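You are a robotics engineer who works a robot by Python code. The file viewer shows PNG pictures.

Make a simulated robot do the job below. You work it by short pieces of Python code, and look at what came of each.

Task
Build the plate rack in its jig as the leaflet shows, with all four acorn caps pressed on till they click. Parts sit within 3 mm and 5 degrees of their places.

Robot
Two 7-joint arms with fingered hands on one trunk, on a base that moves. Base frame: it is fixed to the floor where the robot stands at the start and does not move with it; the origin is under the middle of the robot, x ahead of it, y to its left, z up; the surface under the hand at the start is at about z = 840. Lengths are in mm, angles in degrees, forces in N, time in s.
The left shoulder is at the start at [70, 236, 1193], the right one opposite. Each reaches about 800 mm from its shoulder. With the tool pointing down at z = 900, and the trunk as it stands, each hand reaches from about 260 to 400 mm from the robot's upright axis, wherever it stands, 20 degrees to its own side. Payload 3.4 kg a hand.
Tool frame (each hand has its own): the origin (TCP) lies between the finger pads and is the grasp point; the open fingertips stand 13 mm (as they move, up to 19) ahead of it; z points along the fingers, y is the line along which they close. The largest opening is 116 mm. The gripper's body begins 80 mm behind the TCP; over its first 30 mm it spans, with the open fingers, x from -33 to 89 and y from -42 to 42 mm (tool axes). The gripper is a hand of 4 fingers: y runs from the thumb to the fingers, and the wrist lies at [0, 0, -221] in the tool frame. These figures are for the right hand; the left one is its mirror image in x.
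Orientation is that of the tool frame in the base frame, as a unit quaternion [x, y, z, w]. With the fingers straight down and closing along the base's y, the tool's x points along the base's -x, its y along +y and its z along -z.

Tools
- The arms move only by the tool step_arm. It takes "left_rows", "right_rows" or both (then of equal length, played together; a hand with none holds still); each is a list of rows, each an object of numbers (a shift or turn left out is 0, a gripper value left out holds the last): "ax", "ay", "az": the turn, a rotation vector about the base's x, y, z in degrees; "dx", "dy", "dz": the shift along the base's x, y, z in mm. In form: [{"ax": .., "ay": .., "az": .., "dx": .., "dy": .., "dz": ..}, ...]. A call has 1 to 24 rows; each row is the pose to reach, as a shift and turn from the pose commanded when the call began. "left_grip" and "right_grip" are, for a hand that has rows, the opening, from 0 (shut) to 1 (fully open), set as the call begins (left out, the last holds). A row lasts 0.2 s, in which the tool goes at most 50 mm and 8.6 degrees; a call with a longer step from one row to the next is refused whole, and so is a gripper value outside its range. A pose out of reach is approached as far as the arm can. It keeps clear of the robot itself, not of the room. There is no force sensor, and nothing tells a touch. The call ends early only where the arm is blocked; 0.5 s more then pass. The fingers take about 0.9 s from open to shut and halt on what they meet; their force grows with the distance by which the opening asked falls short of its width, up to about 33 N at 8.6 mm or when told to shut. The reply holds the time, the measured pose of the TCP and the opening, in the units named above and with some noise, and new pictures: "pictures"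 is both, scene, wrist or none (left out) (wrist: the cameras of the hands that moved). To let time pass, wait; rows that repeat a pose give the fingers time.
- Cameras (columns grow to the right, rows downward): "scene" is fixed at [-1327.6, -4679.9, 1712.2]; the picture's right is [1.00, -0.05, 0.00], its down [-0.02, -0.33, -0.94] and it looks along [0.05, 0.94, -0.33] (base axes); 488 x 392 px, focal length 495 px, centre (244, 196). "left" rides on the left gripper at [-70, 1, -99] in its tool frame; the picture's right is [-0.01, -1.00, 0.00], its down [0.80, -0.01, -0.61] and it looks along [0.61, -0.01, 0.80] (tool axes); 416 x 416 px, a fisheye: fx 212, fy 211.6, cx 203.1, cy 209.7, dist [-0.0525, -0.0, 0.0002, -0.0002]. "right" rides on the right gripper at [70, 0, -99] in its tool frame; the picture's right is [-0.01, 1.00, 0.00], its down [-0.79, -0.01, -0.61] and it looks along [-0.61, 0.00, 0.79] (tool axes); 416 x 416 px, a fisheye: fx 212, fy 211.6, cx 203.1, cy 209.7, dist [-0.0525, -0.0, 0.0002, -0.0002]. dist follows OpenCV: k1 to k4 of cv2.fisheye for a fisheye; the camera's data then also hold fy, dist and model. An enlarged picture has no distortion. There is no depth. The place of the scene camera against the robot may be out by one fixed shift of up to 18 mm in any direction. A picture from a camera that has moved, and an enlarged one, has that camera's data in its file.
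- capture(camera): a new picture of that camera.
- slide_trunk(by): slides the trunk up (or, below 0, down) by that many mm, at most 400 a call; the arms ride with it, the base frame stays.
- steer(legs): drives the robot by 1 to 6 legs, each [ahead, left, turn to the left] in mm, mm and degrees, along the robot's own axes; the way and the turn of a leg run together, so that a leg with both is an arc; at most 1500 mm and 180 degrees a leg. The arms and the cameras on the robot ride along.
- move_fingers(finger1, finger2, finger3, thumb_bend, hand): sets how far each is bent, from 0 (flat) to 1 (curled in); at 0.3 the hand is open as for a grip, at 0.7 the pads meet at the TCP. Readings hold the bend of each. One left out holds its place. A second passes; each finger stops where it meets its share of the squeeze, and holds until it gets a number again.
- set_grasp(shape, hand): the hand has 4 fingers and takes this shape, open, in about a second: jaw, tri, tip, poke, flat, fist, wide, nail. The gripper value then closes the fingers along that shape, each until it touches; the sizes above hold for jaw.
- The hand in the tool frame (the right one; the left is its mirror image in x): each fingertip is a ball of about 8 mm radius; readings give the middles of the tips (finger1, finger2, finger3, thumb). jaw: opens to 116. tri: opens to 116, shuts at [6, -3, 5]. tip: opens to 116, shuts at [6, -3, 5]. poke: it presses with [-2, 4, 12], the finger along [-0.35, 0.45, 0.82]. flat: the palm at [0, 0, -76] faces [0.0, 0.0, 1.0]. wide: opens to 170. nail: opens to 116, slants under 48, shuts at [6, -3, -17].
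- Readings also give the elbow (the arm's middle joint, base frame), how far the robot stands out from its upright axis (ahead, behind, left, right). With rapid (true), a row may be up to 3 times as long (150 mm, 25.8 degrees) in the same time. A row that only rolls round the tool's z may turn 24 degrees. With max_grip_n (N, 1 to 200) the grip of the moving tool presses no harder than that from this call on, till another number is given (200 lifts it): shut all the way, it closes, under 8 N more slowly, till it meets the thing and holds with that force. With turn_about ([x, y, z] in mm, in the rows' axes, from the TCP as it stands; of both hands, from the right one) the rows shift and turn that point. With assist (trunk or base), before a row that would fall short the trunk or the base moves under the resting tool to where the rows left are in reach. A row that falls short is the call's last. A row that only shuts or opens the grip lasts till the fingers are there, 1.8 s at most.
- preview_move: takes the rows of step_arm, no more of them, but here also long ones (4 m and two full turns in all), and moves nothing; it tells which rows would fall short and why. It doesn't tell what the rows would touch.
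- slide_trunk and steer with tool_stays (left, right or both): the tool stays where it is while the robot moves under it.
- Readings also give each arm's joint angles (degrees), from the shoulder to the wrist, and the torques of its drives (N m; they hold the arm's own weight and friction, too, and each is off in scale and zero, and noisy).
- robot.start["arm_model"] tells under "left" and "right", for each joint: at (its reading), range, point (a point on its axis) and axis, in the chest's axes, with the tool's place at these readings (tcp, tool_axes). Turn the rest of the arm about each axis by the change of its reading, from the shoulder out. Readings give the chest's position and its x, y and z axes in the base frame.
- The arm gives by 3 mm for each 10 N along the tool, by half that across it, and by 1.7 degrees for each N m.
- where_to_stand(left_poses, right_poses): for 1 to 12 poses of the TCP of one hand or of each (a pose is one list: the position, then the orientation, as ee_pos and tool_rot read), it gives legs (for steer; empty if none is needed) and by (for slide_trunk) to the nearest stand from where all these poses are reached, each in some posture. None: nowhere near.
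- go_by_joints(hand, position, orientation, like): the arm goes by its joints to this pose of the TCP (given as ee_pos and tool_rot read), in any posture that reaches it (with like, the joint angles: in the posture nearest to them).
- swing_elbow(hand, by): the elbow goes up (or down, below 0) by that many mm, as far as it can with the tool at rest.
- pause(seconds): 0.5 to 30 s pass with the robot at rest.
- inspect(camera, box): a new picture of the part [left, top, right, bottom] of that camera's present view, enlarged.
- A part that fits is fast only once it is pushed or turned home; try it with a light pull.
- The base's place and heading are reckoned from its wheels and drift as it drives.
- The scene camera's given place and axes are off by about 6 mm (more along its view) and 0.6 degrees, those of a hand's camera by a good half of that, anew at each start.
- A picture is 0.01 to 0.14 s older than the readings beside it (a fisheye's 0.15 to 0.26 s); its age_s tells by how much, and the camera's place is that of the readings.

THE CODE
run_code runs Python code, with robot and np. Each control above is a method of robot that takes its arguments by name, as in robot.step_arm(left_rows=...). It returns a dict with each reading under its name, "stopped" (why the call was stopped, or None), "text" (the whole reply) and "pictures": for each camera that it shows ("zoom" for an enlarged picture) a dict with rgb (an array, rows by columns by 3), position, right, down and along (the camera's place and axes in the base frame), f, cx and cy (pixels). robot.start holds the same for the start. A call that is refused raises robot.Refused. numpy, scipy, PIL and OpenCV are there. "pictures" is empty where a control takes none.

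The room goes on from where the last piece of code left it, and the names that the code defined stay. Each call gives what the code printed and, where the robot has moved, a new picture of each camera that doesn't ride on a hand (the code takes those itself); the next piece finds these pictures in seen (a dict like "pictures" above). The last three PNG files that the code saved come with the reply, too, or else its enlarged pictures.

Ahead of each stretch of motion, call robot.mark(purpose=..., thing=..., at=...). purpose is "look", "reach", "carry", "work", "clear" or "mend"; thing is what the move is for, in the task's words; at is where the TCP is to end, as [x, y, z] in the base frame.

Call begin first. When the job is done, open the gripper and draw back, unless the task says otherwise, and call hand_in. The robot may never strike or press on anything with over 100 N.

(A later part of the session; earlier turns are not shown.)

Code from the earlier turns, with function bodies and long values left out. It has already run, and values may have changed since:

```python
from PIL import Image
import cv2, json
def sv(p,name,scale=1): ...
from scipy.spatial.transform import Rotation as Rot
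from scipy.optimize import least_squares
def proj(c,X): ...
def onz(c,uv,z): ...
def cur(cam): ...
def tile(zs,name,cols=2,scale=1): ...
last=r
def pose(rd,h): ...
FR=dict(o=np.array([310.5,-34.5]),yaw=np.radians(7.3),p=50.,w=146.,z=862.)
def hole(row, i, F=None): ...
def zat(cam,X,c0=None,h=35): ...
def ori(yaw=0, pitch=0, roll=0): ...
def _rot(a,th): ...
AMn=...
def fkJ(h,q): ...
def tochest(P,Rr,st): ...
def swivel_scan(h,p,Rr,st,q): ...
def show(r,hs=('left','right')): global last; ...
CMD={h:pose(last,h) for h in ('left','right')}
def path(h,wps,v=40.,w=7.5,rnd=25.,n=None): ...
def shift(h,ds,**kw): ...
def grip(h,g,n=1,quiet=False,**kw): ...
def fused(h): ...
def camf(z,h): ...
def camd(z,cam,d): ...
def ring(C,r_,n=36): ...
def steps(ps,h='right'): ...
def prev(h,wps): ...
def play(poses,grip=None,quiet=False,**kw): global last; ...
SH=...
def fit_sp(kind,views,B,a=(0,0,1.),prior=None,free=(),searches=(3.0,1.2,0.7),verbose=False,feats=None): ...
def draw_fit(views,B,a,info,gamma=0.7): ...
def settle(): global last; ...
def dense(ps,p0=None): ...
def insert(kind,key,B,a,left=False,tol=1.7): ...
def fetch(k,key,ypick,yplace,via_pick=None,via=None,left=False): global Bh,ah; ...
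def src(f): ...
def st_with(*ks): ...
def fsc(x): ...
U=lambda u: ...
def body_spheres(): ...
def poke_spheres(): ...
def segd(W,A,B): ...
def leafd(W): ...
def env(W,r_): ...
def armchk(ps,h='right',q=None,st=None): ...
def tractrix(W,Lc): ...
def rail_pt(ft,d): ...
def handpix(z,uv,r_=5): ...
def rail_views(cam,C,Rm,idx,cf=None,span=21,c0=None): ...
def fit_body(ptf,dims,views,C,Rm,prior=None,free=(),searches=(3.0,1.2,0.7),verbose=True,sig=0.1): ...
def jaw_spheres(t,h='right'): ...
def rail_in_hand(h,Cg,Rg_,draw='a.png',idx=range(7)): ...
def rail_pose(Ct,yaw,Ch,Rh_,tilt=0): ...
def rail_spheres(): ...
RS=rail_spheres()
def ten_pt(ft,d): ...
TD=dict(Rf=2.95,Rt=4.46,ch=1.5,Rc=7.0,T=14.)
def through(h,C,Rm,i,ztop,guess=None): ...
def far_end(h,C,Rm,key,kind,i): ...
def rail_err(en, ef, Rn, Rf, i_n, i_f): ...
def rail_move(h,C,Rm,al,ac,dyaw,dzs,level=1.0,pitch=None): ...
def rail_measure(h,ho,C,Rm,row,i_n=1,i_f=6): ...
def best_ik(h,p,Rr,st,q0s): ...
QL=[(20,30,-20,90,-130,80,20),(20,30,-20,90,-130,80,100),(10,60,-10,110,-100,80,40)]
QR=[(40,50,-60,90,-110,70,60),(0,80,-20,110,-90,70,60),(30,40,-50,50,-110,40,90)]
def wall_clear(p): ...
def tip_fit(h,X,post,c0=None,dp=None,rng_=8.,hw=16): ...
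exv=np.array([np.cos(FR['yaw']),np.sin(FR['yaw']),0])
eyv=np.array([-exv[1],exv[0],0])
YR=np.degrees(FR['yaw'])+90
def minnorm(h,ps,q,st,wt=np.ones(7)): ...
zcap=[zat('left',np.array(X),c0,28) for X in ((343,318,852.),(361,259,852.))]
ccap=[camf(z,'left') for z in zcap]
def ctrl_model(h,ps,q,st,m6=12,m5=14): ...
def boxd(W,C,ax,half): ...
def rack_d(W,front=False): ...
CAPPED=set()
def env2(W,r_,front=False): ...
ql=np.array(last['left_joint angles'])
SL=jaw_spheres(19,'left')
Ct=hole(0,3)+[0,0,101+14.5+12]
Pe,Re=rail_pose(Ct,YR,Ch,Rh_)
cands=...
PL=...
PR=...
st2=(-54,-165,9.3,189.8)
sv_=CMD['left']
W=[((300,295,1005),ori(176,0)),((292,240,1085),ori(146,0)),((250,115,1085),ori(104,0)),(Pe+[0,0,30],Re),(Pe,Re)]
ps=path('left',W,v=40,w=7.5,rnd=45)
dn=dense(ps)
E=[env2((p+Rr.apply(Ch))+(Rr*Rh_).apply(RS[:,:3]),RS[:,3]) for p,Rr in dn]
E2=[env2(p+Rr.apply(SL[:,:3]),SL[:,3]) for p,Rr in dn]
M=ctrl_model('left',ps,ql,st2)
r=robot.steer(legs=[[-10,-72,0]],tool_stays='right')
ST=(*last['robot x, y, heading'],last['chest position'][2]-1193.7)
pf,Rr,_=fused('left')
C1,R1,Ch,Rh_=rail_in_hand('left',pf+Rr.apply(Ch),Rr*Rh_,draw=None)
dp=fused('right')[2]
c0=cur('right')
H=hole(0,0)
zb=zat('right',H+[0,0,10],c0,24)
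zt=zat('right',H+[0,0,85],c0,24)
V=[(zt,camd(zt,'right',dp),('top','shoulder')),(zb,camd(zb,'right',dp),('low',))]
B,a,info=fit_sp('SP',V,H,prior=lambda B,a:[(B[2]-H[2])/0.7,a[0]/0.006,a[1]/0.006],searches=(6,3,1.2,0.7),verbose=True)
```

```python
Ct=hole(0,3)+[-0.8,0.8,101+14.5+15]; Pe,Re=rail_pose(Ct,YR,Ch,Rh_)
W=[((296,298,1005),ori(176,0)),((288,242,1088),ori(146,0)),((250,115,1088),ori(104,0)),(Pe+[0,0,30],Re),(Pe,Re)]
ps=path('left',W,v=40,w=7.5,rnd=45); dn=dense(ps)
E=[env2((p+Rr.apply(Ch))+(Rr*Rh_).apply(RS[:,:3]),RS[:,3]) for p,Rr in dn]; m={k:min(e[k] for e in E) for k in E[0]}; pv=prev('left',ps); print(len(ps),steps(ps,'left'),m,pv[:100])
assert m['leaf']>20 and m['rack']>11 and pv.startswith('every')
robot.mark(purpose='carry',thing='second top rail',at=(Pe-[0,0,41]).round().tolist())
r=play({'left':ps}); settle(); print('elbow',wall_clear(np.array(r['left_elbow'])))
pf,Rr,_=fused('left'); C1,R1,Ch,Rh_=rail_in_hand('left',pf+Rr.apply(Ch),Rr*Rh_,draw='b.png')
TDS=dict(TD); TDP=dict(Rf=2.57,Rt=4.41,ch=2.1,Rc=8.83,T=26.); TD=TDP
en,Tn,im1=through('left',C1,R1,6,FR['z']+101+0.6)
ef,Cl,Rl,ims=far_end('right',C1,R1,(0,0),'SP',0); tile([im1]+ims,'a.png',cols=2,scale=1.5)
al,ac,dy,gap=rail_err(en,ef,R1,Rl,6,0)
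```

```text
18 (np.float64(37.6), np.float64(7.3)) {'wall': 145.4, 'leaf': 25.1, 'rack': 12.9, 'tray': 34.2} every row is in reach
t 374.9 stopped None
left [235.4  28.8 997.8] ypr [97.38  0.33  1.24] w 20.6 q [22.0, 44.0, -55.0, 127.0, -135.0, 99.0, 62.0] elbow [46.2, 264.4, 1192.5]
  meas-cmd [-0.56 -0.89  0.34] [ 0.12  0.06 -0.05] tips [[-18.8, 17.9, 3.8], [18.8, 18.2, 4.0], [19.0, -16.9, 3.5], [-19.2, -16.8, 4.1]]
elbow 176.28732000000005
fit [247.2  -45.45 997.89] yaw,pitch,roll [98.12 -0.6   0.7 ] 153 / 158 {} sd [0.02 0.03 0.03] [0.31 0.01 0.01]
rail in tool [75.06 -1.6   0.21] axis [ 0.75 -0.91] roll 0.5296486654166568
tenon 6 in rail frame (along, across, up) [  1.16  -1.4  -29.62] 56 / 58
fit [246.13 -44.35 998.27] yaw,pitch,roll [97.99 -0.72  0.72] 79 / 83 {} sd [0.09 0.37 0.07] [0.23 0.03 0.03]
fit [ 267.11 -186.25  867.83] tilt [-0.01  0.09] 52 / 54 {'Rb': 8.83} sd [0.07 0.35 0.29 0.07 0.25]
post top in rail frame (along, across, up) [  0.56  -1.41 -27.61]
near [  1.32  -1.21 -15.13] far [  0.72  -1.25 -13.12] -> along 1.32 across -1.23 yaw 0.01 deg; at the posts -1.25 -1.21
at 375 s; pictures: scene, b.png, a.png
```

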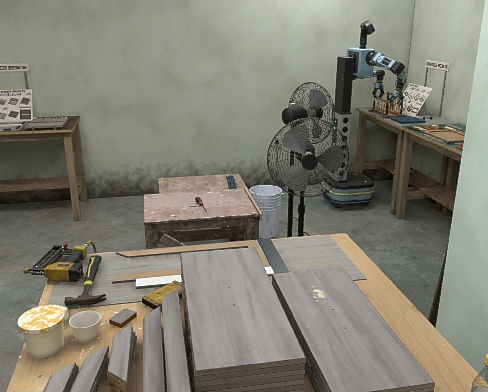

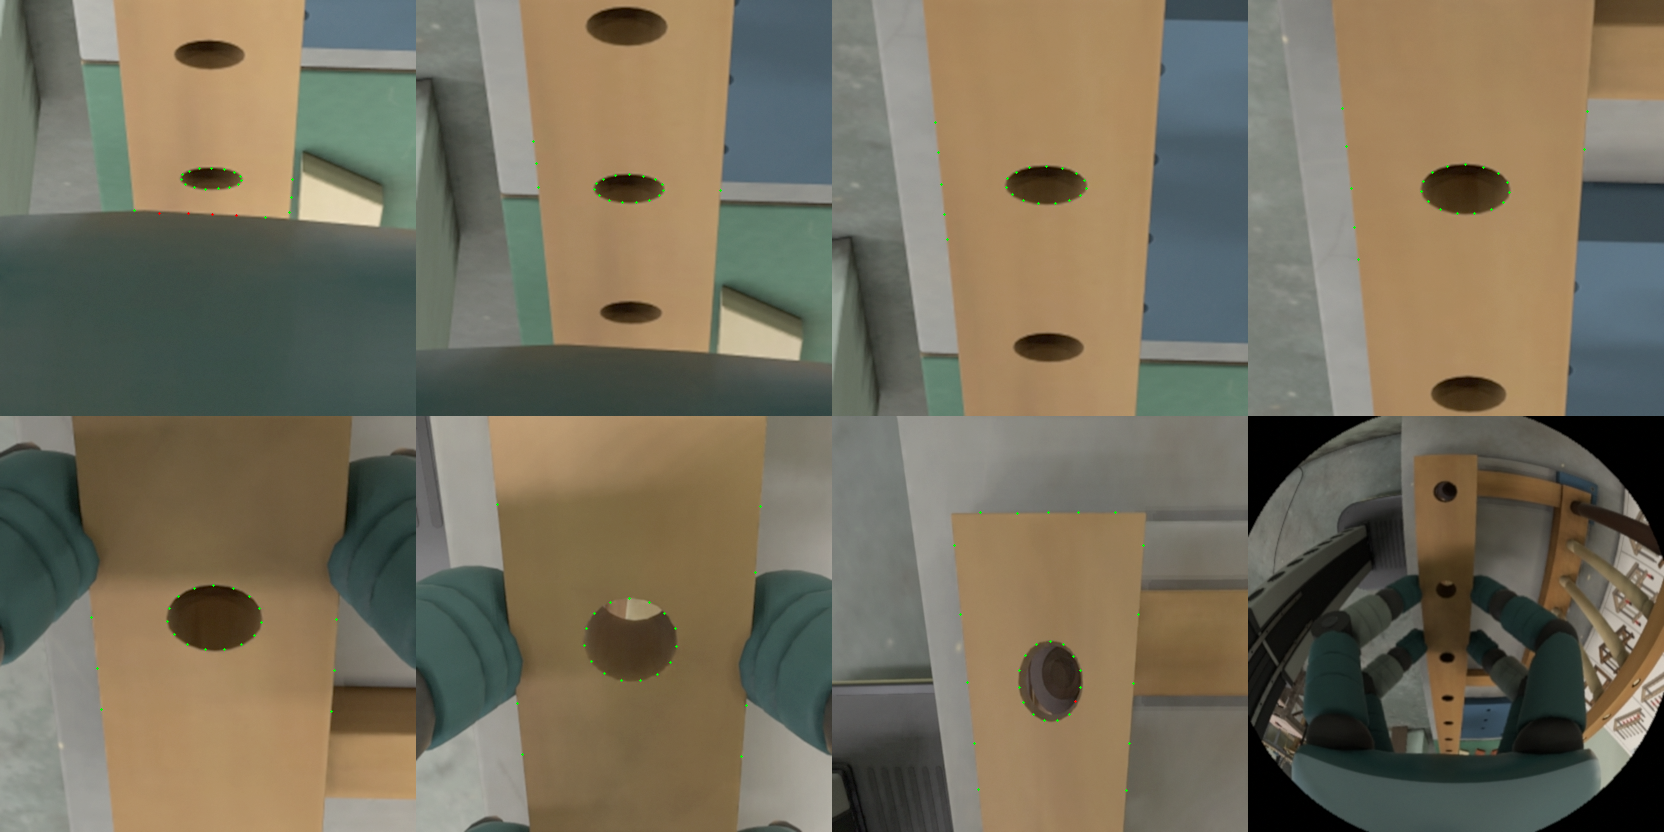

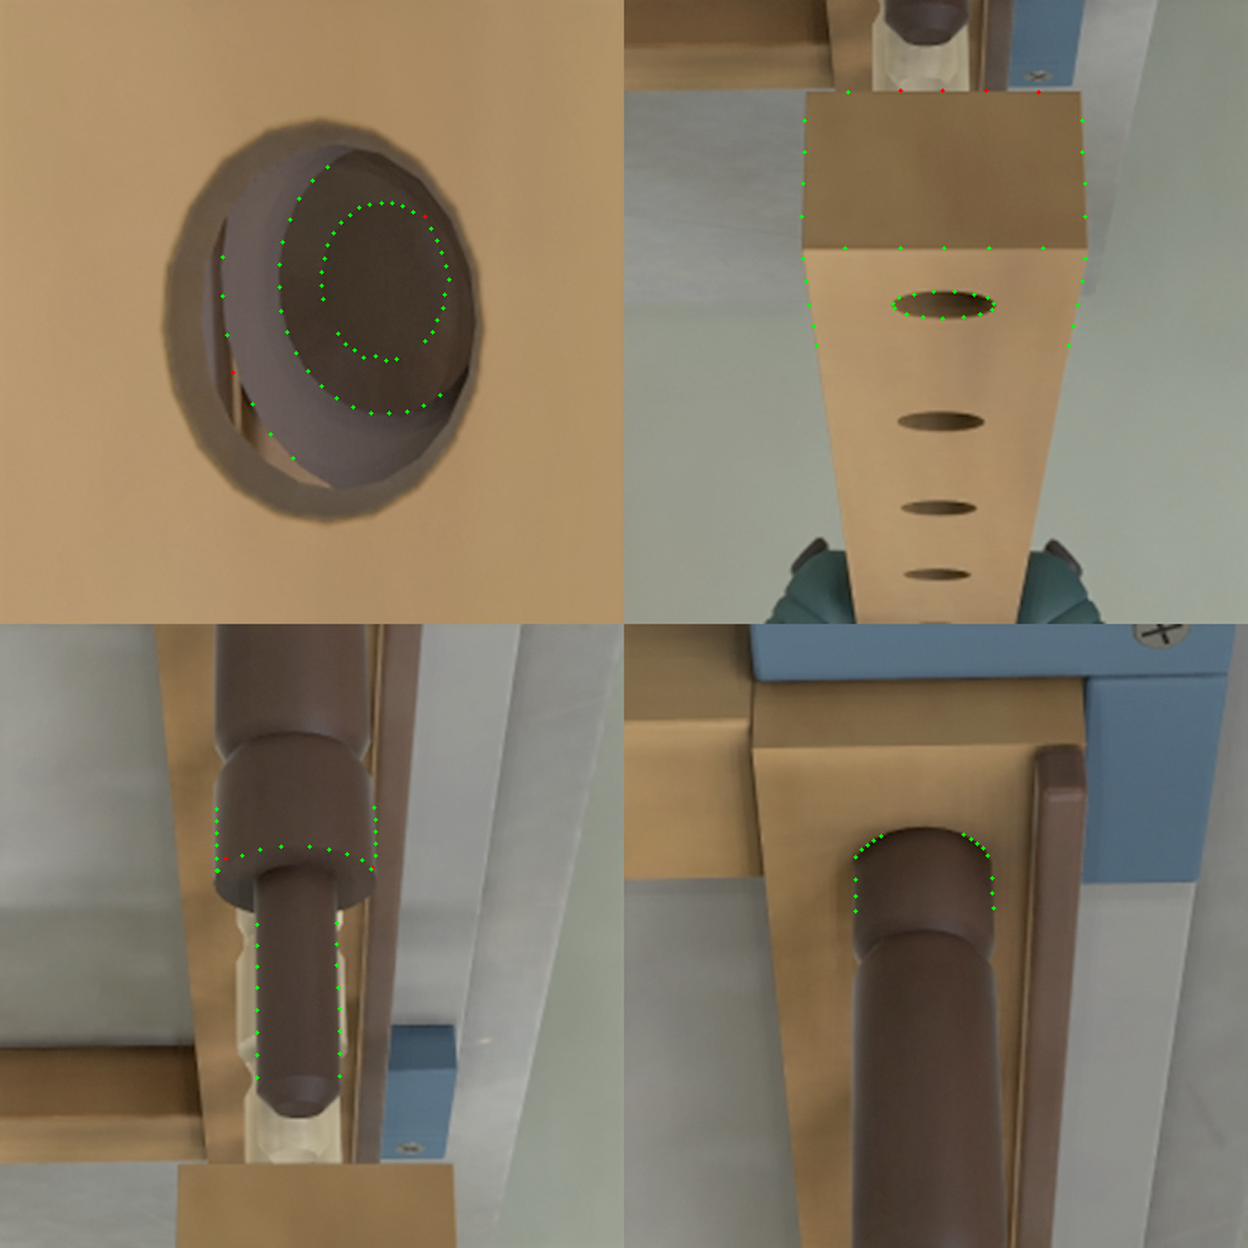

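```python
robot.mark(purpose='work',thing='second top rail onto the front row',at=(CMD['left'][0]-[0,0,40]).round().tolist())
def rail_measure(h,ho,C,Rm,row,i_n=1,i_f=6,draw=True):
    kind='LP' if row else 'SP'
    C,Rm,Ch,Rh_=rail_in_hand(h,C,Rm,draw=None)
    en,Tn,im1=through(h,C,Rm,i_n,FR['z']+SH[kind]['L']+TD['T']+0.6)
    ef,Cl,Rl,ims=far_end(ho,C,Rm,(row,i_f),kind,i_f); tile([im1]+ims,'a.png',cols=2,scale=1.3)
    print('torques',last[h+'_joint torques'],'tips',last[h+'_fingertips'])
    return C,Rm,rail_err(en,ef,Rm,Rl,i_n,i_f)
Cg,Rg_=rail_move('left',C1,R1,al,ac,dy,[3,7.5,11],pitch=-0.8)
C1,R1,(al,ac,dy,gap)=rail_measure('left','right',Cg,Rg_,0,6,0); tq=np.array(last['left_joint torques'])
if np.hypot(al,abs(ac)+abs(dy)*144)<1.6:
    Cg,Rg_=rail_move('left',C1,R1,al,ac,dy,[1.2,3,5.5,8,gap+6.5],level=0)
    C1,R1,(al,ac,dy,gap)=rail_measure('left','right',Cg,Rg_,0,6,0); print(np.array(last['left_joint torques'])-tq)
```

```text
fit [248.51 -42.54 987.35] yaw,pitch,roll [98.13  0.23  0.18] 152 / 158 {} sd [0.02 0.03 0.03] [0.3  0.01 0.01]
rail in tool [75.05 -1.14  0.3 ] axis [ 0.59 -0.94] roll 0.46459331014616223
tenon 6 in rail frame (along, across, up) [ -0.84   0.58 -17.25] 52 / 56
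fit [247.58 -41.88 987.99] yaw,pitch,roll [97.98 -0.    0.23] 77 / 81 {} sd [0.09 0.4  0.08] [0.24 0.03 0.03]
fit [ 267.14 -186.39  867.83] tilt [-0.01  0.08] 53 / 54 {'Rb': 8.83} sd [0.07 0.35 0.29 0.07 0.25]
post top in rail frame (along, across, up) [ -1.5    0.62 -19.16]
torques [6.14, 1.79, 4.03, 4.8, 0.05, -0.06, -0.05] tips [[-18.8, 17.9, 3.8], [18.8, 18.2, 4.0], [19.0, -16.9, 3.5], [-19.2, -16.8, 4.1]]
near [-0.85  0.59 -2.74] far [-1.5   0.64 -4.65] -> along -0.85 across 0.61 yaw -0.01 deg; at the posts 0.64 0.59
fit [247.63 -43.85 976.16] yaw,pitch,roll [98.15  0.17  0.15] 148 / 151 {} sd [0.02 0.04 0.04] [0.3  0.02 0.01]
rail in tool [74.96 -1.17  0.39] axis [ 0.61 -0.99] roll 0.4981388173169098
tenon 6 in rail frame (along, across, up) [ 0.46  0.05 -5.83] 62 / 64
fit [247.15 -43.62 976.7 ] yaw,pitch,roll [97.98 -0.02  0.25] 80 / 83 {} sd [0.08 0.41 0.09] [0.23 0.03 0.02]
fit [ 267.16 -186.57  868.02] tilt [-0.05  0.04] 43 / 44 {'Rb': 8.83} sd [0.07 0.35 0.29 0.09 0.26]
post top in rail frame (along, across, up) [-0.09  0.08 -7.62]
torques [5.86, 1.83, 3.81, 4.8, 0.05, -0.06, -0.05] tips [[-18.8, 17.9, 3.8], [18.8, 18.2, 4.0], [19.0, -16.9, 3.5], [-19.2, -16.8, 4.1]]
near [0.48 0.02 8.67] far [-0.09  0.05  6.88] -> along 0.48 across 0.04 yaw -0.00 deg; at the posts 0.05 0.02
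[-0.28  0.04 -0.22  0.    0.    0.    0.  ]
at 379 s; pictures: scene, a.png
```

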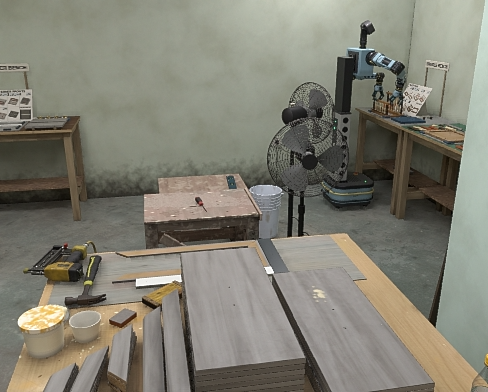

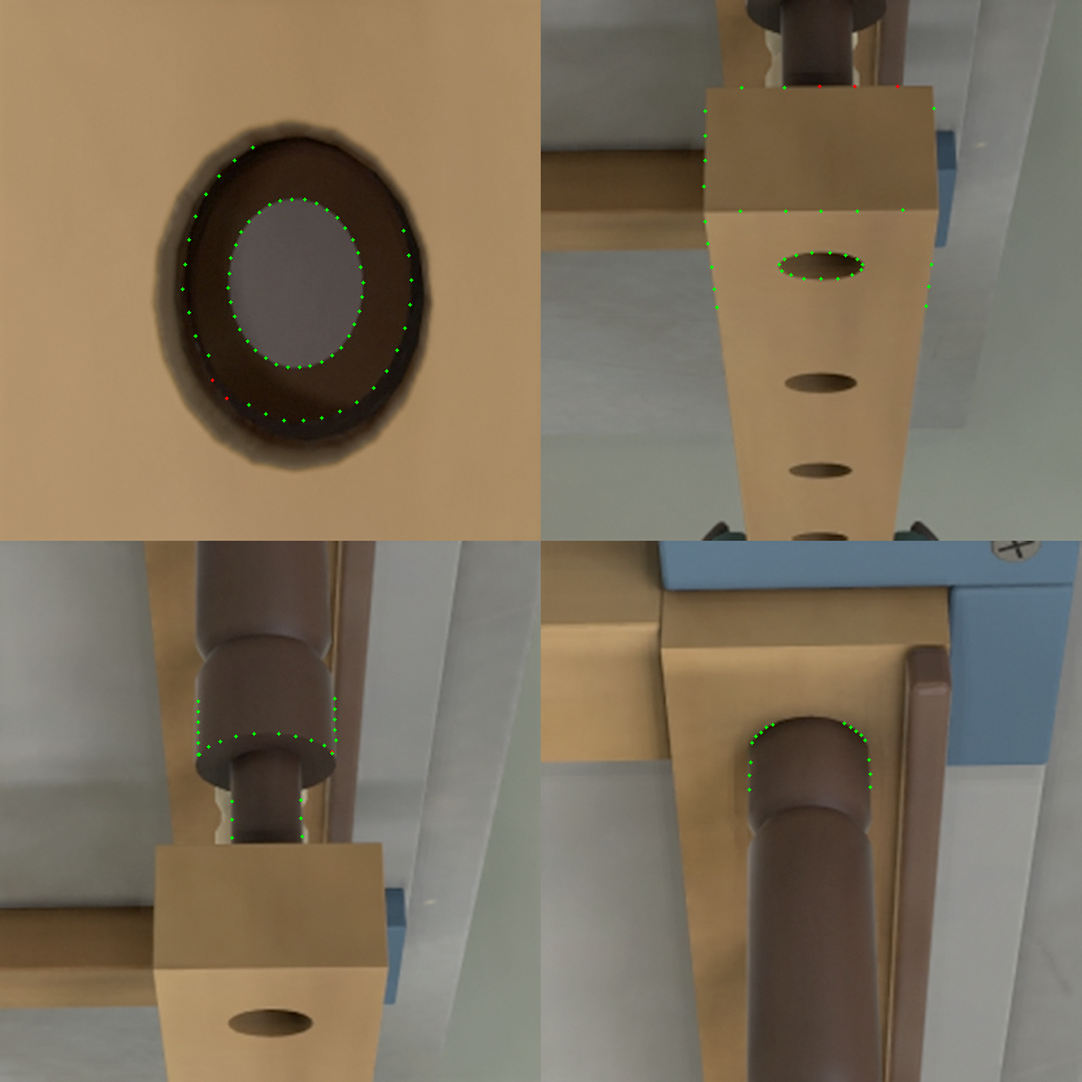

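```python
z0=C1[2]
Cg,Rg_=rail_move('left',C1,R1,al*0.5,ac*0.7,0,[2,4.5,7,9],level=0)
C1,R1,Ch,Rh_=rail_in_hand('left',Cg,Rg_,draw=None); dq=np.array(last['left_joint torques'])-tq; print('went down',z0-C1[2],dq)
if z0-C1[2]>7 and np.abs(dq).max()<1.0:
    rest=18.3-(z0-C1[2])+3.5
    Cg,Rg_=rail_move('left',C1,R1,0,0,0,[3,6,9,rest-1.5,rest],level=0)
    dq=np.array(last['left_joint torques'])-tq; print(dq,pose(last,'left')[0]-CMD['left'][0],last['left_fingertips'])
cr=cur('right'); zL=zat('right',hole(0,0)+[0,0,88],cr,25); zs=robot.inspect(camera='scene',box=[366,92,398,119])['pictures']['zoom']; tile([zL,zs],'b.png',scale=2)
cl=cur('left'); tile([zat('left',hole(0,i)+[0,0,89],cl,22) for i in (6,5,4,3,2,1,0)]+[cl],'a.png',cols=4)
```

```text
fit [248.39 -43.12 966.57] yaw,pitch,roll [98.1   0.28  0.62] 143 / 149 {} sd [0.02 0.04 0.04] [0.32 0.02 0.01]
rail in tool [75.15 -1.72  0.08] axis [ 0.64 -0.81] roll -0.05856278770933404
went down 9.586416635265323 [-0.15 -0.17 -0.3   0.18  0.01  0.03 -0.03]
[-1.89  0.36 -1.5  -1.38 -0.02  0.03  0.  ] [ 0.75 -1.14  3.36] [[-18.8, 17.9, 3.8], [18.8, 18.2, 4.0], [18.6, -17.3, 3.5], [-19.3, -16.8, 4.8]]
at 382 s; pictures: scene, b.png, a.png
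```

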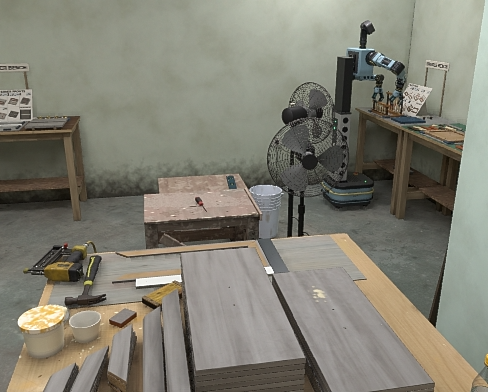

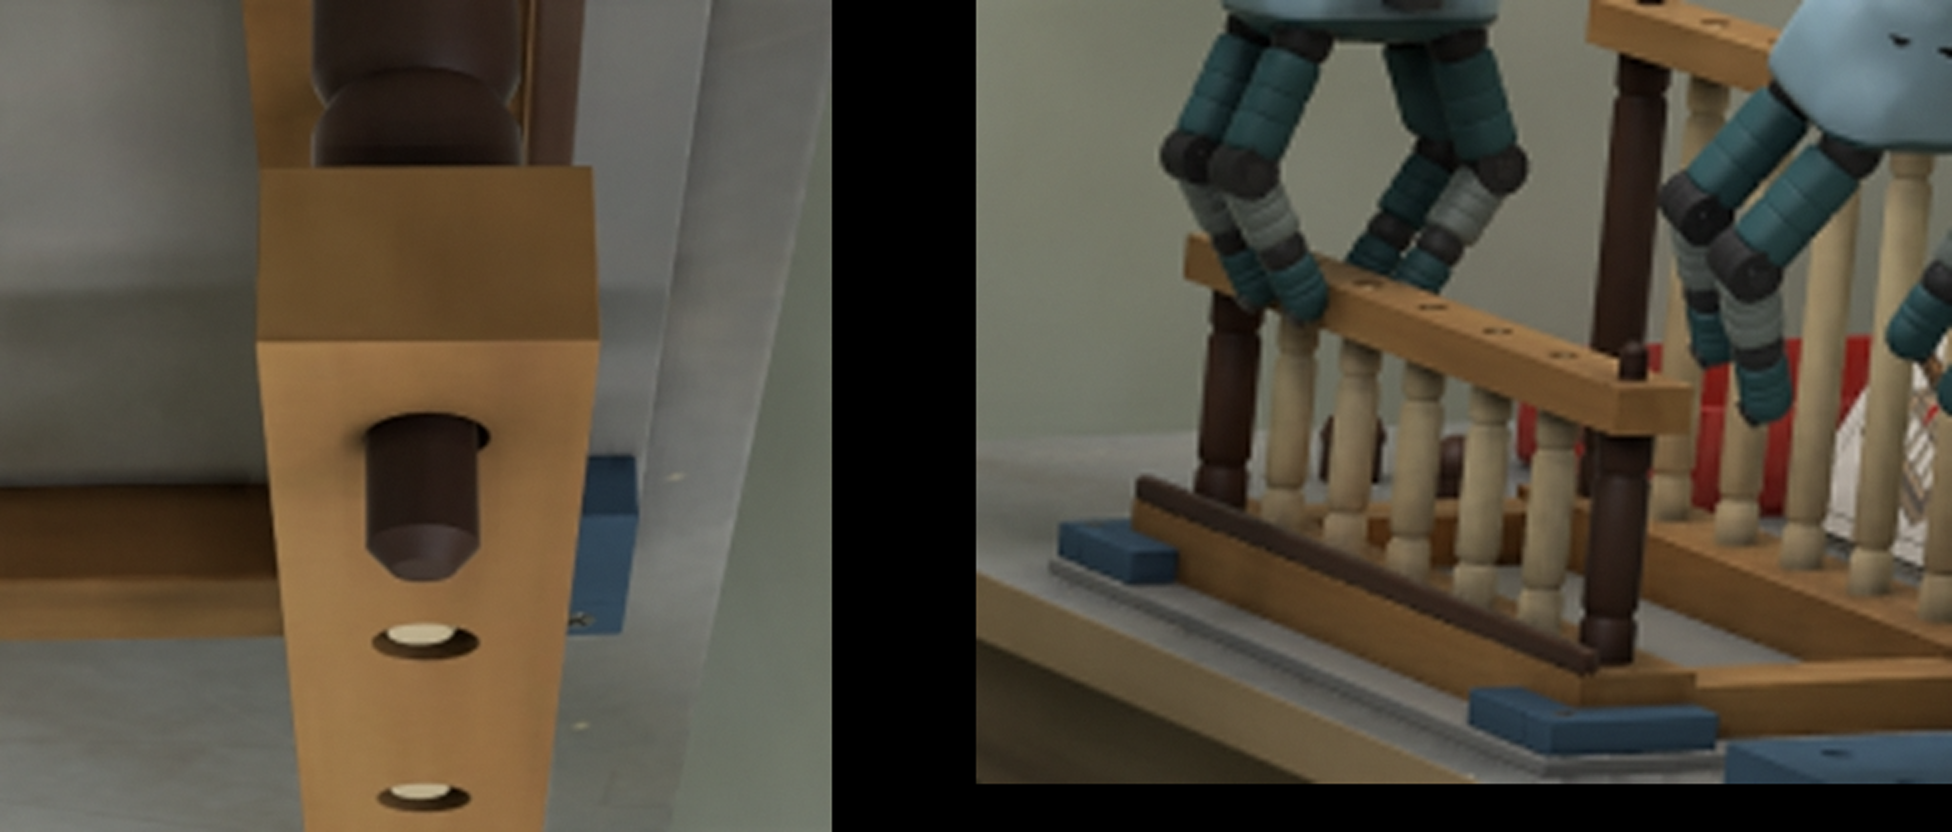

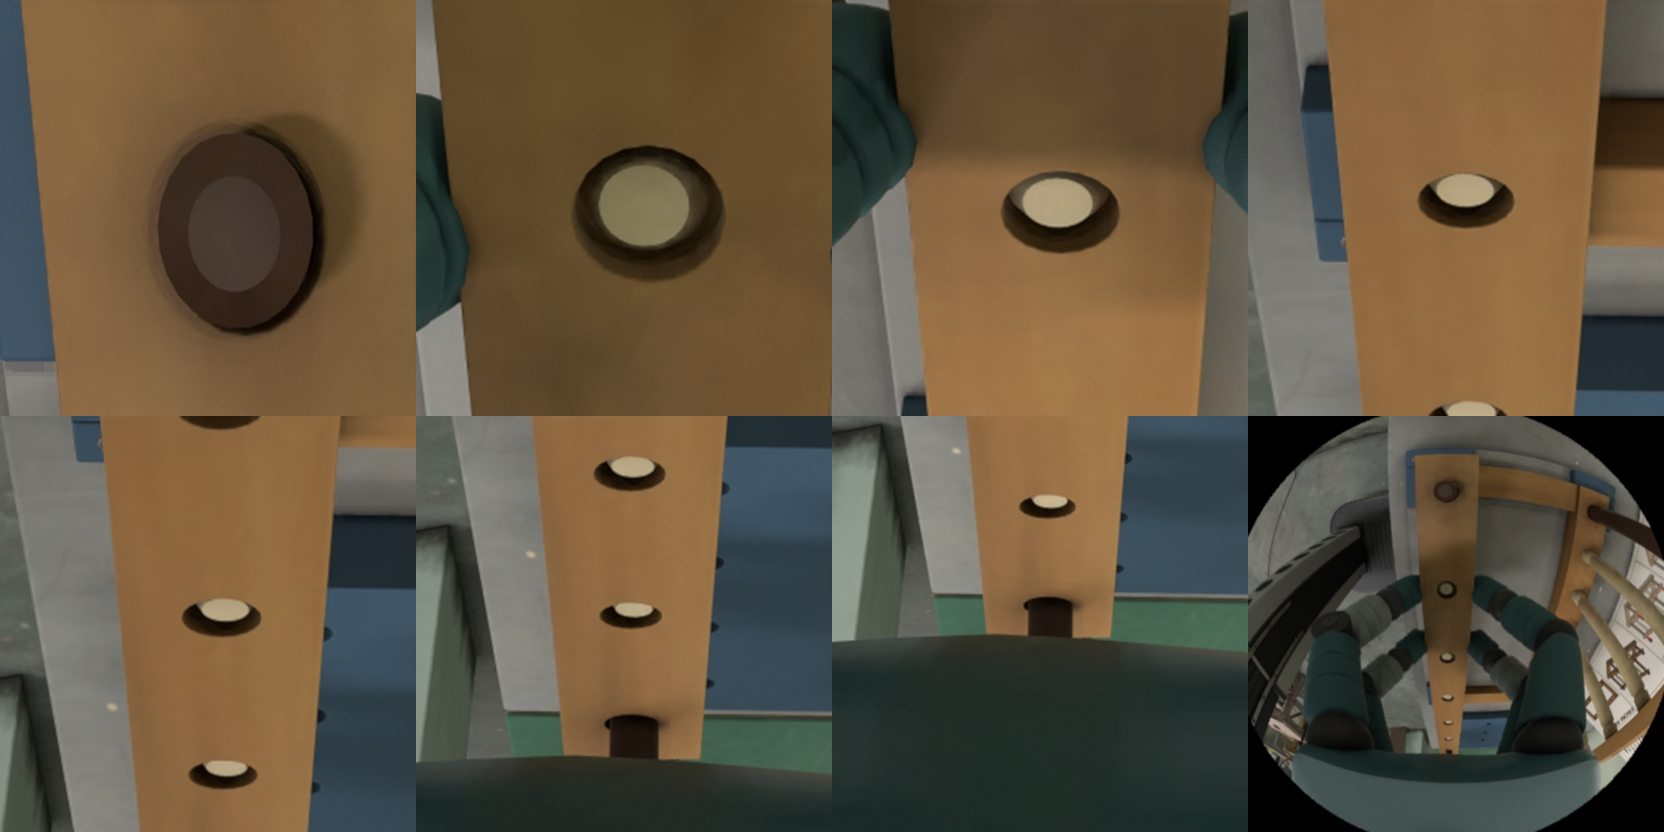

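```python
rings={'base':[(400,132),(500,153),(580,215),(635,290),(657,365)],'lip':[(290,184),(385,212),(450,255),(500,305),(548,388),(555,450)],'mid':[(130,268),(200,272),(280,300),(350,355),(405,425),(430,500),(418,555)],'top':[(165,410),(215,418),(255,455),(265,495),(245,518),(190,510),(140,460),(138,425)]}
def frg(x):
    e=[]
    for j,k in enumerate(rings):
        zz=840.6+(0 if j==0 else x[5+j]); P=onz(ccap[0],(np.array(rings[k])+0.5)/2-0.5,zz); e+=list(np.linalg.norm(P[:,:2]-x[:2],axis=1)-x[2+j])
    return e
s=least_squares(frg,[343,318,11,12,8,3,13,22,26]); print(s.x,np.round(s.fun,2))
CP=s.x; im=ccap[0]['rgb'].copy(); im=cv2.resize((255*(im/255.)**0.6).astype(np.uint8),None,fx=3,fy=3,interpolation=cv2.INTER_CUBIC)
for R_,zz in [(CP[2],0),(CP[3],CP[6]),(CP[4],CP[7]),(CP[5],CP[8])]:
    for u in proj(ccap[0],ring([CP[0],CP[1],840.6+zz],R_,48)): cv2.circle(im,tuple(np.round((u+0.5)*3).astype(int)),2,(0,255,0),-1)
Image.fromarray(im).save('a.png')
zl=zat('right',np.array([577,-297,853.]),cr,16); sv(zl,'b.png',2)
```

```text
[338.22 312.88  10.57  10.46   9.07   3.06  11.56  21.49  24.79] [-0.09  0.15 -0.11 -0.06  0.12  0.03  0.06 -0.   -0.02  0.01 -0.07 -0.03 -0.03  0.17 -0.03 -0.09 -0.03  0.04 -0.14  0.14  0.04 -0.09 -0.02  0.1   0.01 -0.05]
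at 382 s; pictures: a.png, b.png
```

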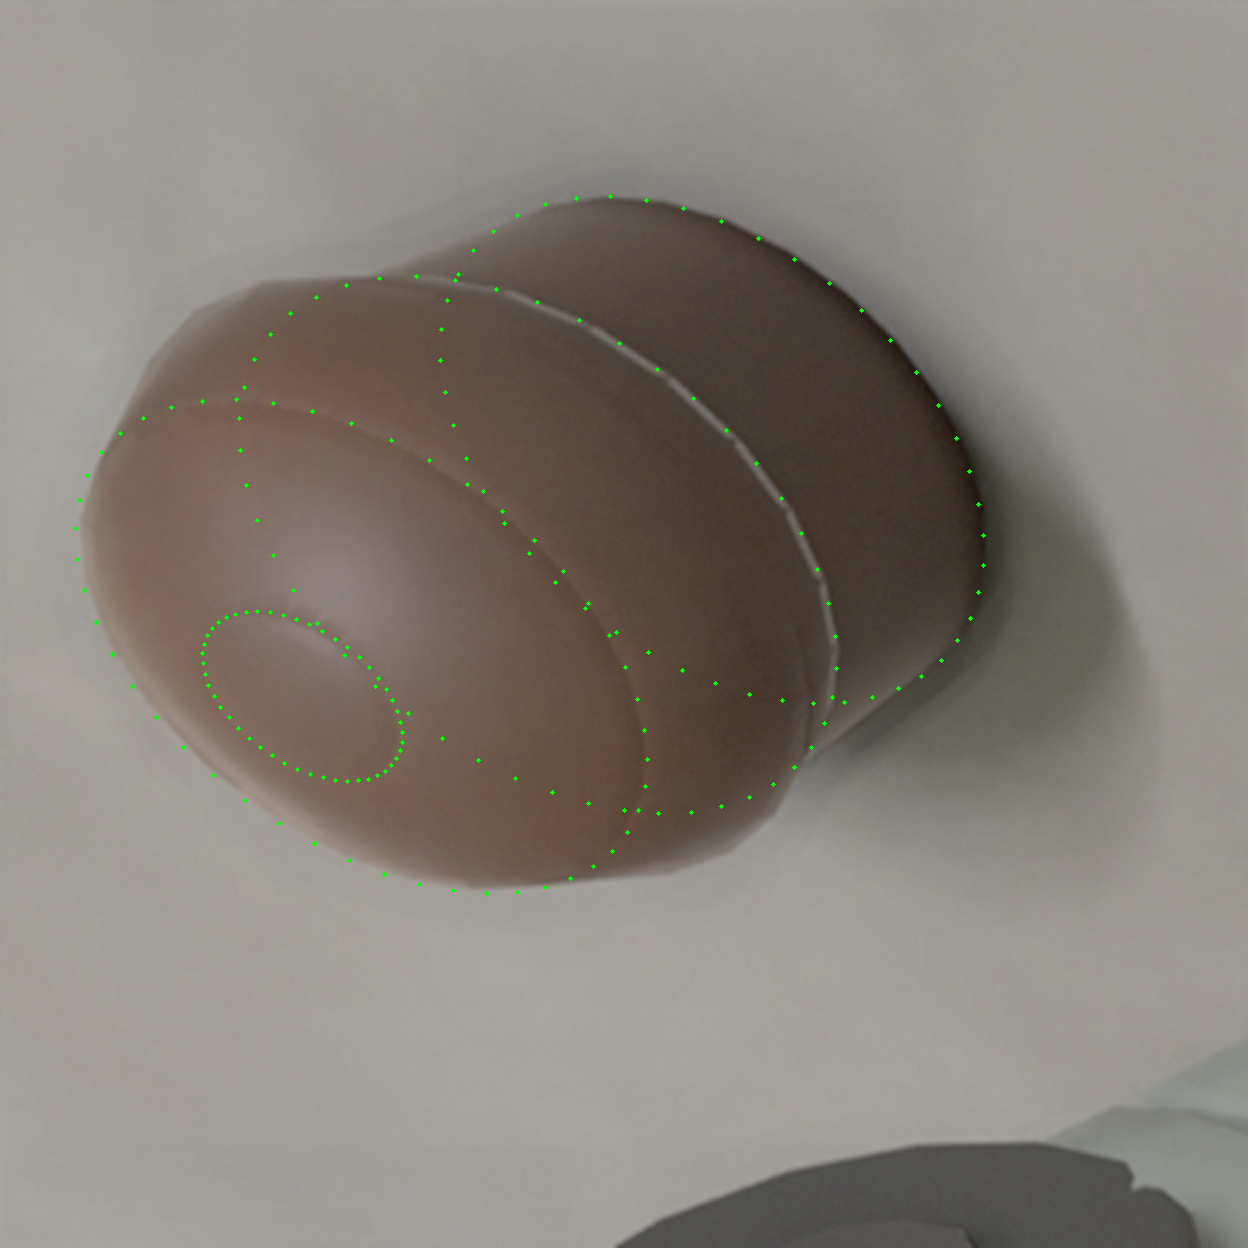

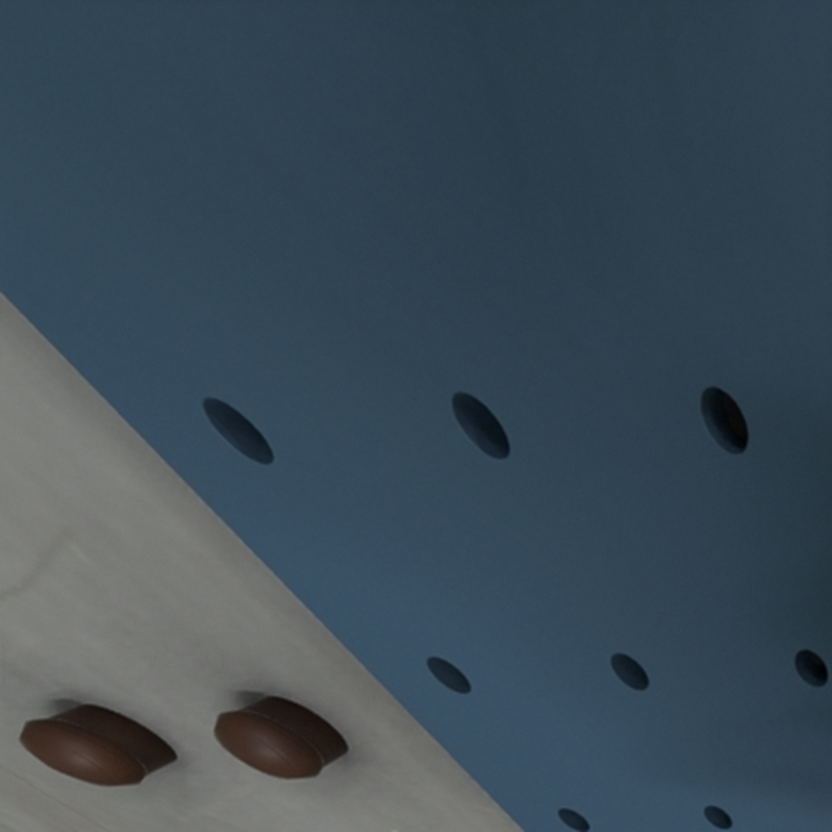

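```python
CD=dict(R0=10.55,R1=10.5,z1=11.6,R2=11.3,z2=15.5,R3=9.0,z3=21.4,R4=3.06,z4=24.8,z0=0.)
def cap_pt(ft,d):
    j,ph=ft; ph=np.radians(ph); return np.array([d['R%d'%j]*np.cos(ph),d['R%d'%j]*np.sin(ph),d['z%d'%j]]),np.array([-np.sin(ph),np.cos(ph),0])
def cap_feats(zc,C,Rm,d=None):
    d=d or CD; phs=np.arange(0,360,7.5); Rg=[proj(zc,C+Rm.apply([cap_pt((j,ph),d)[0] for ph in phs])).astype(np.float32) for j in range(5)]
    Hl=[cv2.convexHull(np.vstack([Rg[j],Rg[j+1]])) for j in range(4)]
    return [(j,ph) for j in (0,2,3,4) for ph,u in zip(phs,Rg[j]) if max(cv2.pointPolygonTest(h_,(float(u[0]),float(u[1])),True) for h_ in Hl)<0.25]
def cap_fit(cams,C,Rm=None,prior=None,free=(),searches=(3,1.2,0.6),verbose=True):
    Rm=Rm or Rot.identity()
    for se in searches:
        V=[(z,zc,cap_feats(zc,C,Rm)) for z,zc in cams]
        C,Rm,info=fit_body(cap_pt,CD,V,C,Rm,prior=lambda C_,R_:np.r_[prior(C_,R_.apply([0,0,1.])),R_.as_rotvec()[2]*100],free=free,searches=(se,se*0.7),verbose=False,sig=0.12)
    a=Rm.apply([0,0,1.]); info['base']=sum(1 for m,e in zip(info['M'],info['e']) if m[2][0]==0 and abs(e)<2.5)
    if verbose: print('cap',C,'tilt',np.degrees(a[:2]),info['inl'],'/',info['n'],'base pts',info['base'],{k:round(float(info['d'][k]),2) for k in free},'sd',info['sd'][:3],np.degrees(info['sd'][3:5]/100))
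    return C,Rm,info,draw_fit(V,None,None,info,gamma=0.6)
ontable=lambda z0,s=0.3:(lambda C_,a:[(C_[2]-z0)/s,a[0]/0.002,a[1]/0.002])
Cc,_,i1,im1=cap_fit([(zcap[0],ccap[0])],np.array([338.2,312.9,840.6]),prior=ontable(840.6,0.05),free=('R0','R2','z2','R3','z3'))
Cd,_,i2,im2=cap_fit([(zcap[1],ccap[1])],np.array([356,254,840.6]),prior=ontable(840.6,0.05),free=('R0','R2','z2','R3','z3'),searches=(5,2,1,0.6))
tile(im1+im2,'a.png',scale=2)
```

```text
cap [338.04 313.21 840.6 ] tilt [-0.02 -0.01] 57 / 57 base pts 24 {'R0': 10.39, 'R2': 11.33, 'z2': 15.92, 'R3': 8.79, 'z3': 21.9} sd [0.06 0.09 0.05] [0.11 0.11]
cap [356.93 254.61 840.62] tilt [-0.01 -0.02] 59 / 59 base pts 24 {'R0': 10.47, 'R2': 11.3, 'z2': 15.67, 'R3': 8.87, 'z3': 21.65} sd [0.07 0.12 0.05] [0.11 0.11]
at 382 s; pictures: a.png
```

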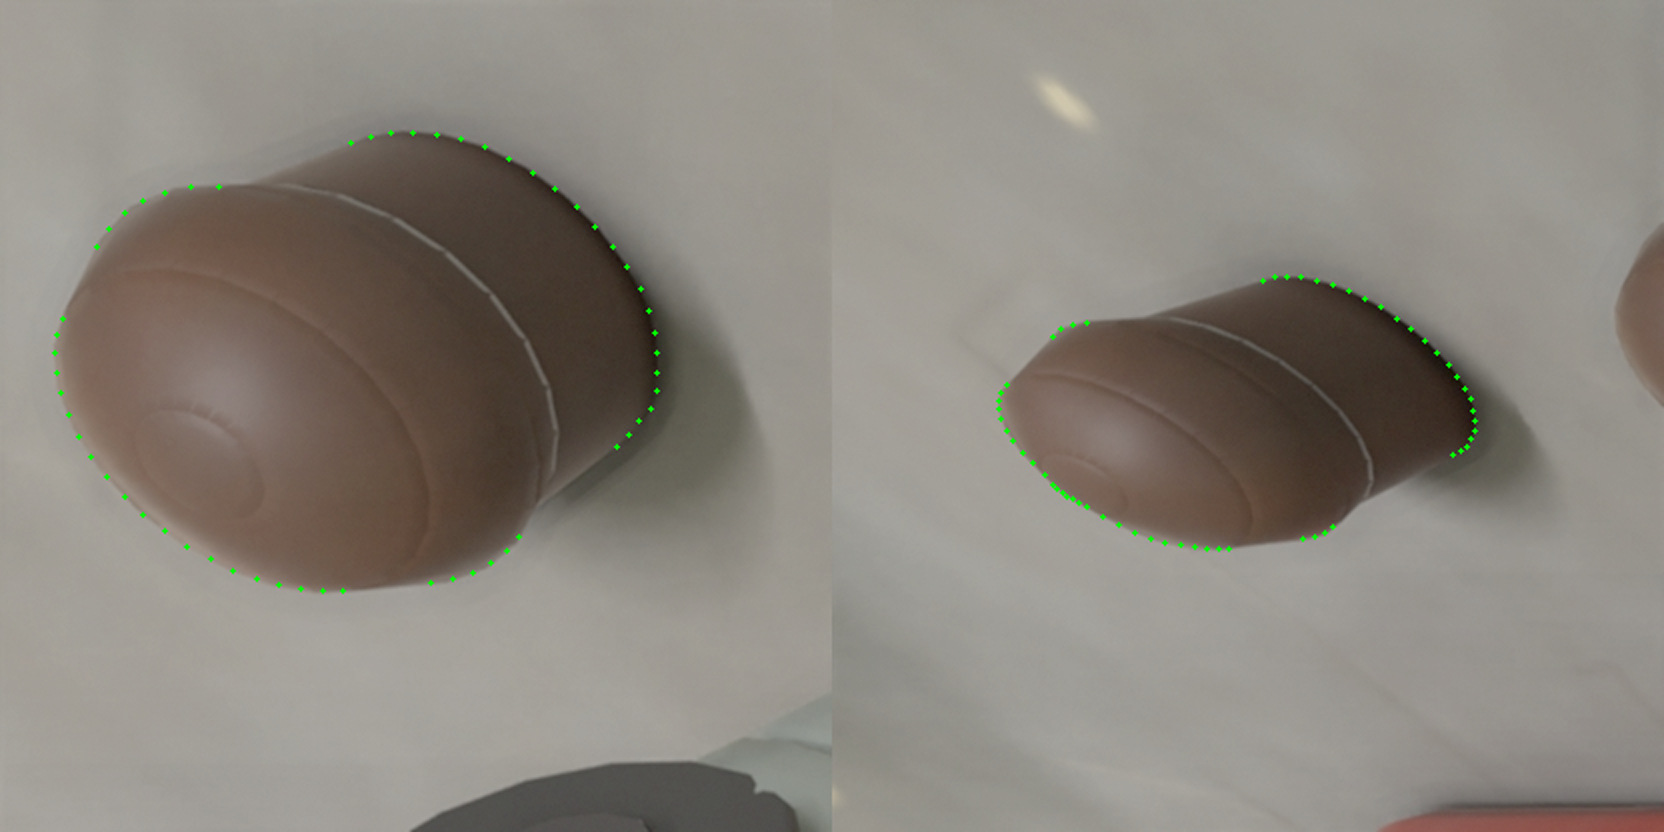

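```python
CD.update(R0=10.45,R1=10.45,R2=11.3,z2=15.8,R3=8.83,z3=21.8)
GH={'left':np.array([-19.1,0,4.6]),'right':np.array([19.1,0,4.6])}
def cap_cam(h,C,c0=None):
    c0=c0 or cur(h); X=np.asarray(C)+[0,0,12]; z=zat(h,X,c0,max(16,20*212/np.linalg.norm(X-c0['position']))); return z,camf(z,h)
def chk(h,ps,t,extra=None):
    S_=jaw_spheres(t,h); E=[env2(p+Rr.apply(S_[:,:3]),S_[:,3],True) for p,Rr in dense(ps)]; m={k:min(e[k] for e in E) for k in E[0]}
    M=ctrl_model(h,ps,last[h+'_joint angles'],ST) if h=='left' else None
    print(len(ps),'rows',steps(ps,h),m,'elbow',None if M is None else round(min(wall_clear(x[1]) for x in M)),'|',prev(h,ps)[:160]); return m
robot.mark(purpose='clear',thing='second top rail',at=(CMD['left'][0]+[0,0,45]).round().tolist())
shift('left',[[0,0,3]],v=6,quiet=True)
p,Rr=CMD['left']; play({'left':[(p,Rr),(p+[0,0,6],Rr),(p+[0,0,22],Rr),(p+[0,0,42],Rr)]},{'left':0.33},max_grip_n=200,quiet=True)
Rc_=ori(YR,15); Cd=Cd+[-0.8,0.8,0]; Cc=Cc+[-0.8,0.8,0]; Pg=Cd+[0,0,9]-Rc_.apply(GH['left'])
ps=path('left',[((250,170,1003),ori(YR,8)),(Pg+[-25,0,60],Rc_),(Pg+[0,0,27],Rc_)],v=38,rnd=45); m=chk('left',ps,27)
assert min(m.values())>12
robot.mark(purpose='reach',thing='acorn cap',at=Pg.round().tolist())
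r=play({'left':ps}); settle(); print('elbow',wall_clear(np.array(r['left_elbow'])))
def cap_aim(h,C):
    C,Rm,info,ims=cap_fit([cap_cam(h,C)],C,prior=ontable(840.6,1.2),searches=(5,2.5,1,0.6)); tile(ims+[cur(h)],'a.png',scale=1.6)
    pf,Rr,_=fused(h); g=pf+Rr.apply(GH[h]); d=C+[0,0,9.0]-g; print('to go',d); return C,d
Cd,d=cap_aim('left',Cd)
```

```text
11 rows (np.float64(34.5), np.float64(1.8)) {'wall': 124.7, 'leaf': 74.0, 'rack': 20.6, 'tray': 23.0} elbow 99 | every row is in reach
t 388.5 stopped None
left [360.5 239.3 887.3] ypr [98.13 14.81  0.24] w 38.4 q [29.0, 45.0, -43.0, 67.0, -109.0, 70.0, 4.0] elbow [70.1, 274.1, 1210.9]
  meas-cmd [1.91 0.97 1.3 ] [ 0.16  0.26 -0.12] tips [[-19.4, 28.3, 4.8], [19.2, 26.7, 5.5], [19.4, -27.2, 5.8], [-19.0, -27.2, 4.8]]
elbow 169.99686
cap [359.29 254.39 840.3 ] tilt [ 0.06 -0.02] 58 / 58 base pts 23 {} sd [0.04 0.11 0.17] [0.11 0.1 ]
to go [  1.49  -1.59 -28.36]
at 389 s; pictures: scene, a.png
```

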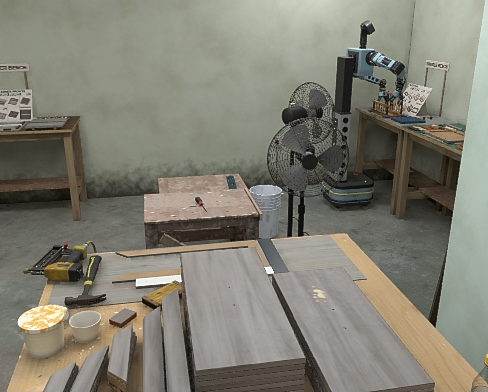

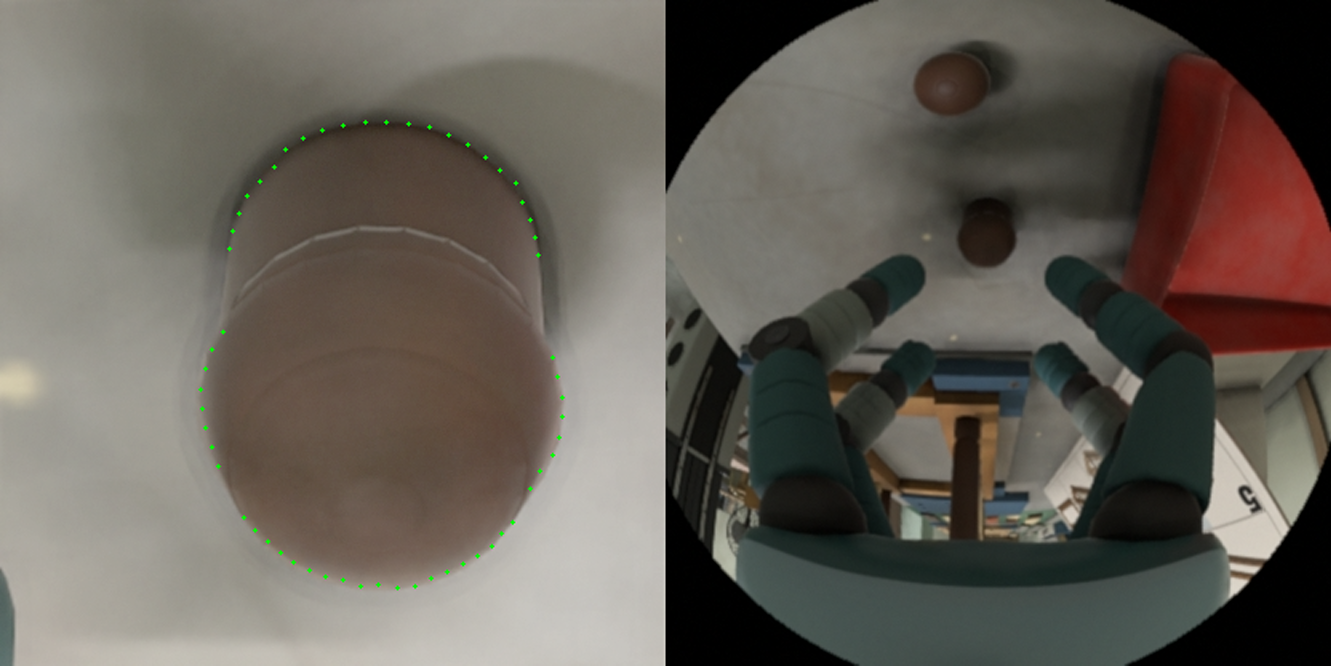

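```python
def cap_take(h,C,d,force=5):
    shift(h,[d*[1,1,0.5],d],v=14,quiet=True); settle()
    C,d=cap_aim(h,C); Rr=CMD[h][1]; e1=Rr.apply([0,1,0]); e0=np.cross(e1,[0,0,1.]); print('away',d@e0,'side',d@e1)
    if abs(d@e0)>1.3 or abs(d@e1)>2.5 or not(-1.5<d[2]<1.2): shift(h,[d],v=10,quiet=True)
    grip(h,0.0,n=3,max_grip_n=force,quiet=True)
    robot.mark(purpose='carry',thing='acorn cap',at=(CMD[h][0]+[0,0,30]).round().tolist())
    shift(h,[[0,0,30]],v=12); settle()
    return cap_held(h,C+[0,0,30])
def cap_held(h,Cg,Rg=None,draw='a.png',extra=[]):
    pf,Rr,_=fused(h); g=pf+Rr.apply(GH[h]); e1=Rr.apply([0,1,0]); e0=np.cross(e1,[0,0,1.])
    C,Rm,info,ims=cap_fit([cap_cam(h,Cg)]+extra,Cg,Rg,prior=lambda C_,a:[((g-C_)@a-9)/2.0,a[0]/0.1,a[1]/0.1],searches=(3.5,2,1,0.6))
    a=Rm.apply([0,0,1.]); hg=(g-C)@a; off=C+a*hg-g; print('held: pinch height %.2f away %.2f side %.2f; tilt away %.1f side %.1f'%(hg,off@e0,off@e1,np.degrees(a@e0),np.degrees(a@e1)))
    if draw: tile(ims+[cur(h)],draw,scale=1.6)
    return C,Rm,Rr.inv().apply(C-pf),Rr.inv().apply(a)
C,Rm,Kh,Ka=cap_take('left',Cd,d)
```

```text
cap [359.83 255.38 840.34] tilt [ 0.   -0.01] 56 / 56 base pts 23 {} sd [0.04 0.1  0.12] [0.11 0.1 ]
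to go [ 0.77  1.59 -0.29]
away 1.4604727728149733 side -0.9896973941098274
t 394.7 stopped None
left [360.  238.2 887.5] ypr [98.11 14.73  0.15] w 10.4 q [29.0, 45.0, -44.0, 67.0, -109.0, 70.0, 4.0] elbow [67.4, 275.3, 1215.0]
  meas-cmd [-0.85 -0.12  0.14] [ 0.24  0.18 -0.11] tips [[-18.5, 18.6, 5.0], [18.7, 6.8, 4.4], [19.2, -5.9, 3.7], [-17.9, -13.8, 4.8]]
cap [358.26 255.08 869.14] tilt [0.16 0.48] 47 / 47 base pts 23 {} sd [0.05 0.13 0.37] [1.54 0.33]
held: pinch height 8.78 away -0.09 side 0.68; tilt away 0.5 side 0.0
at 395 s; pictures: scene, a.png
```

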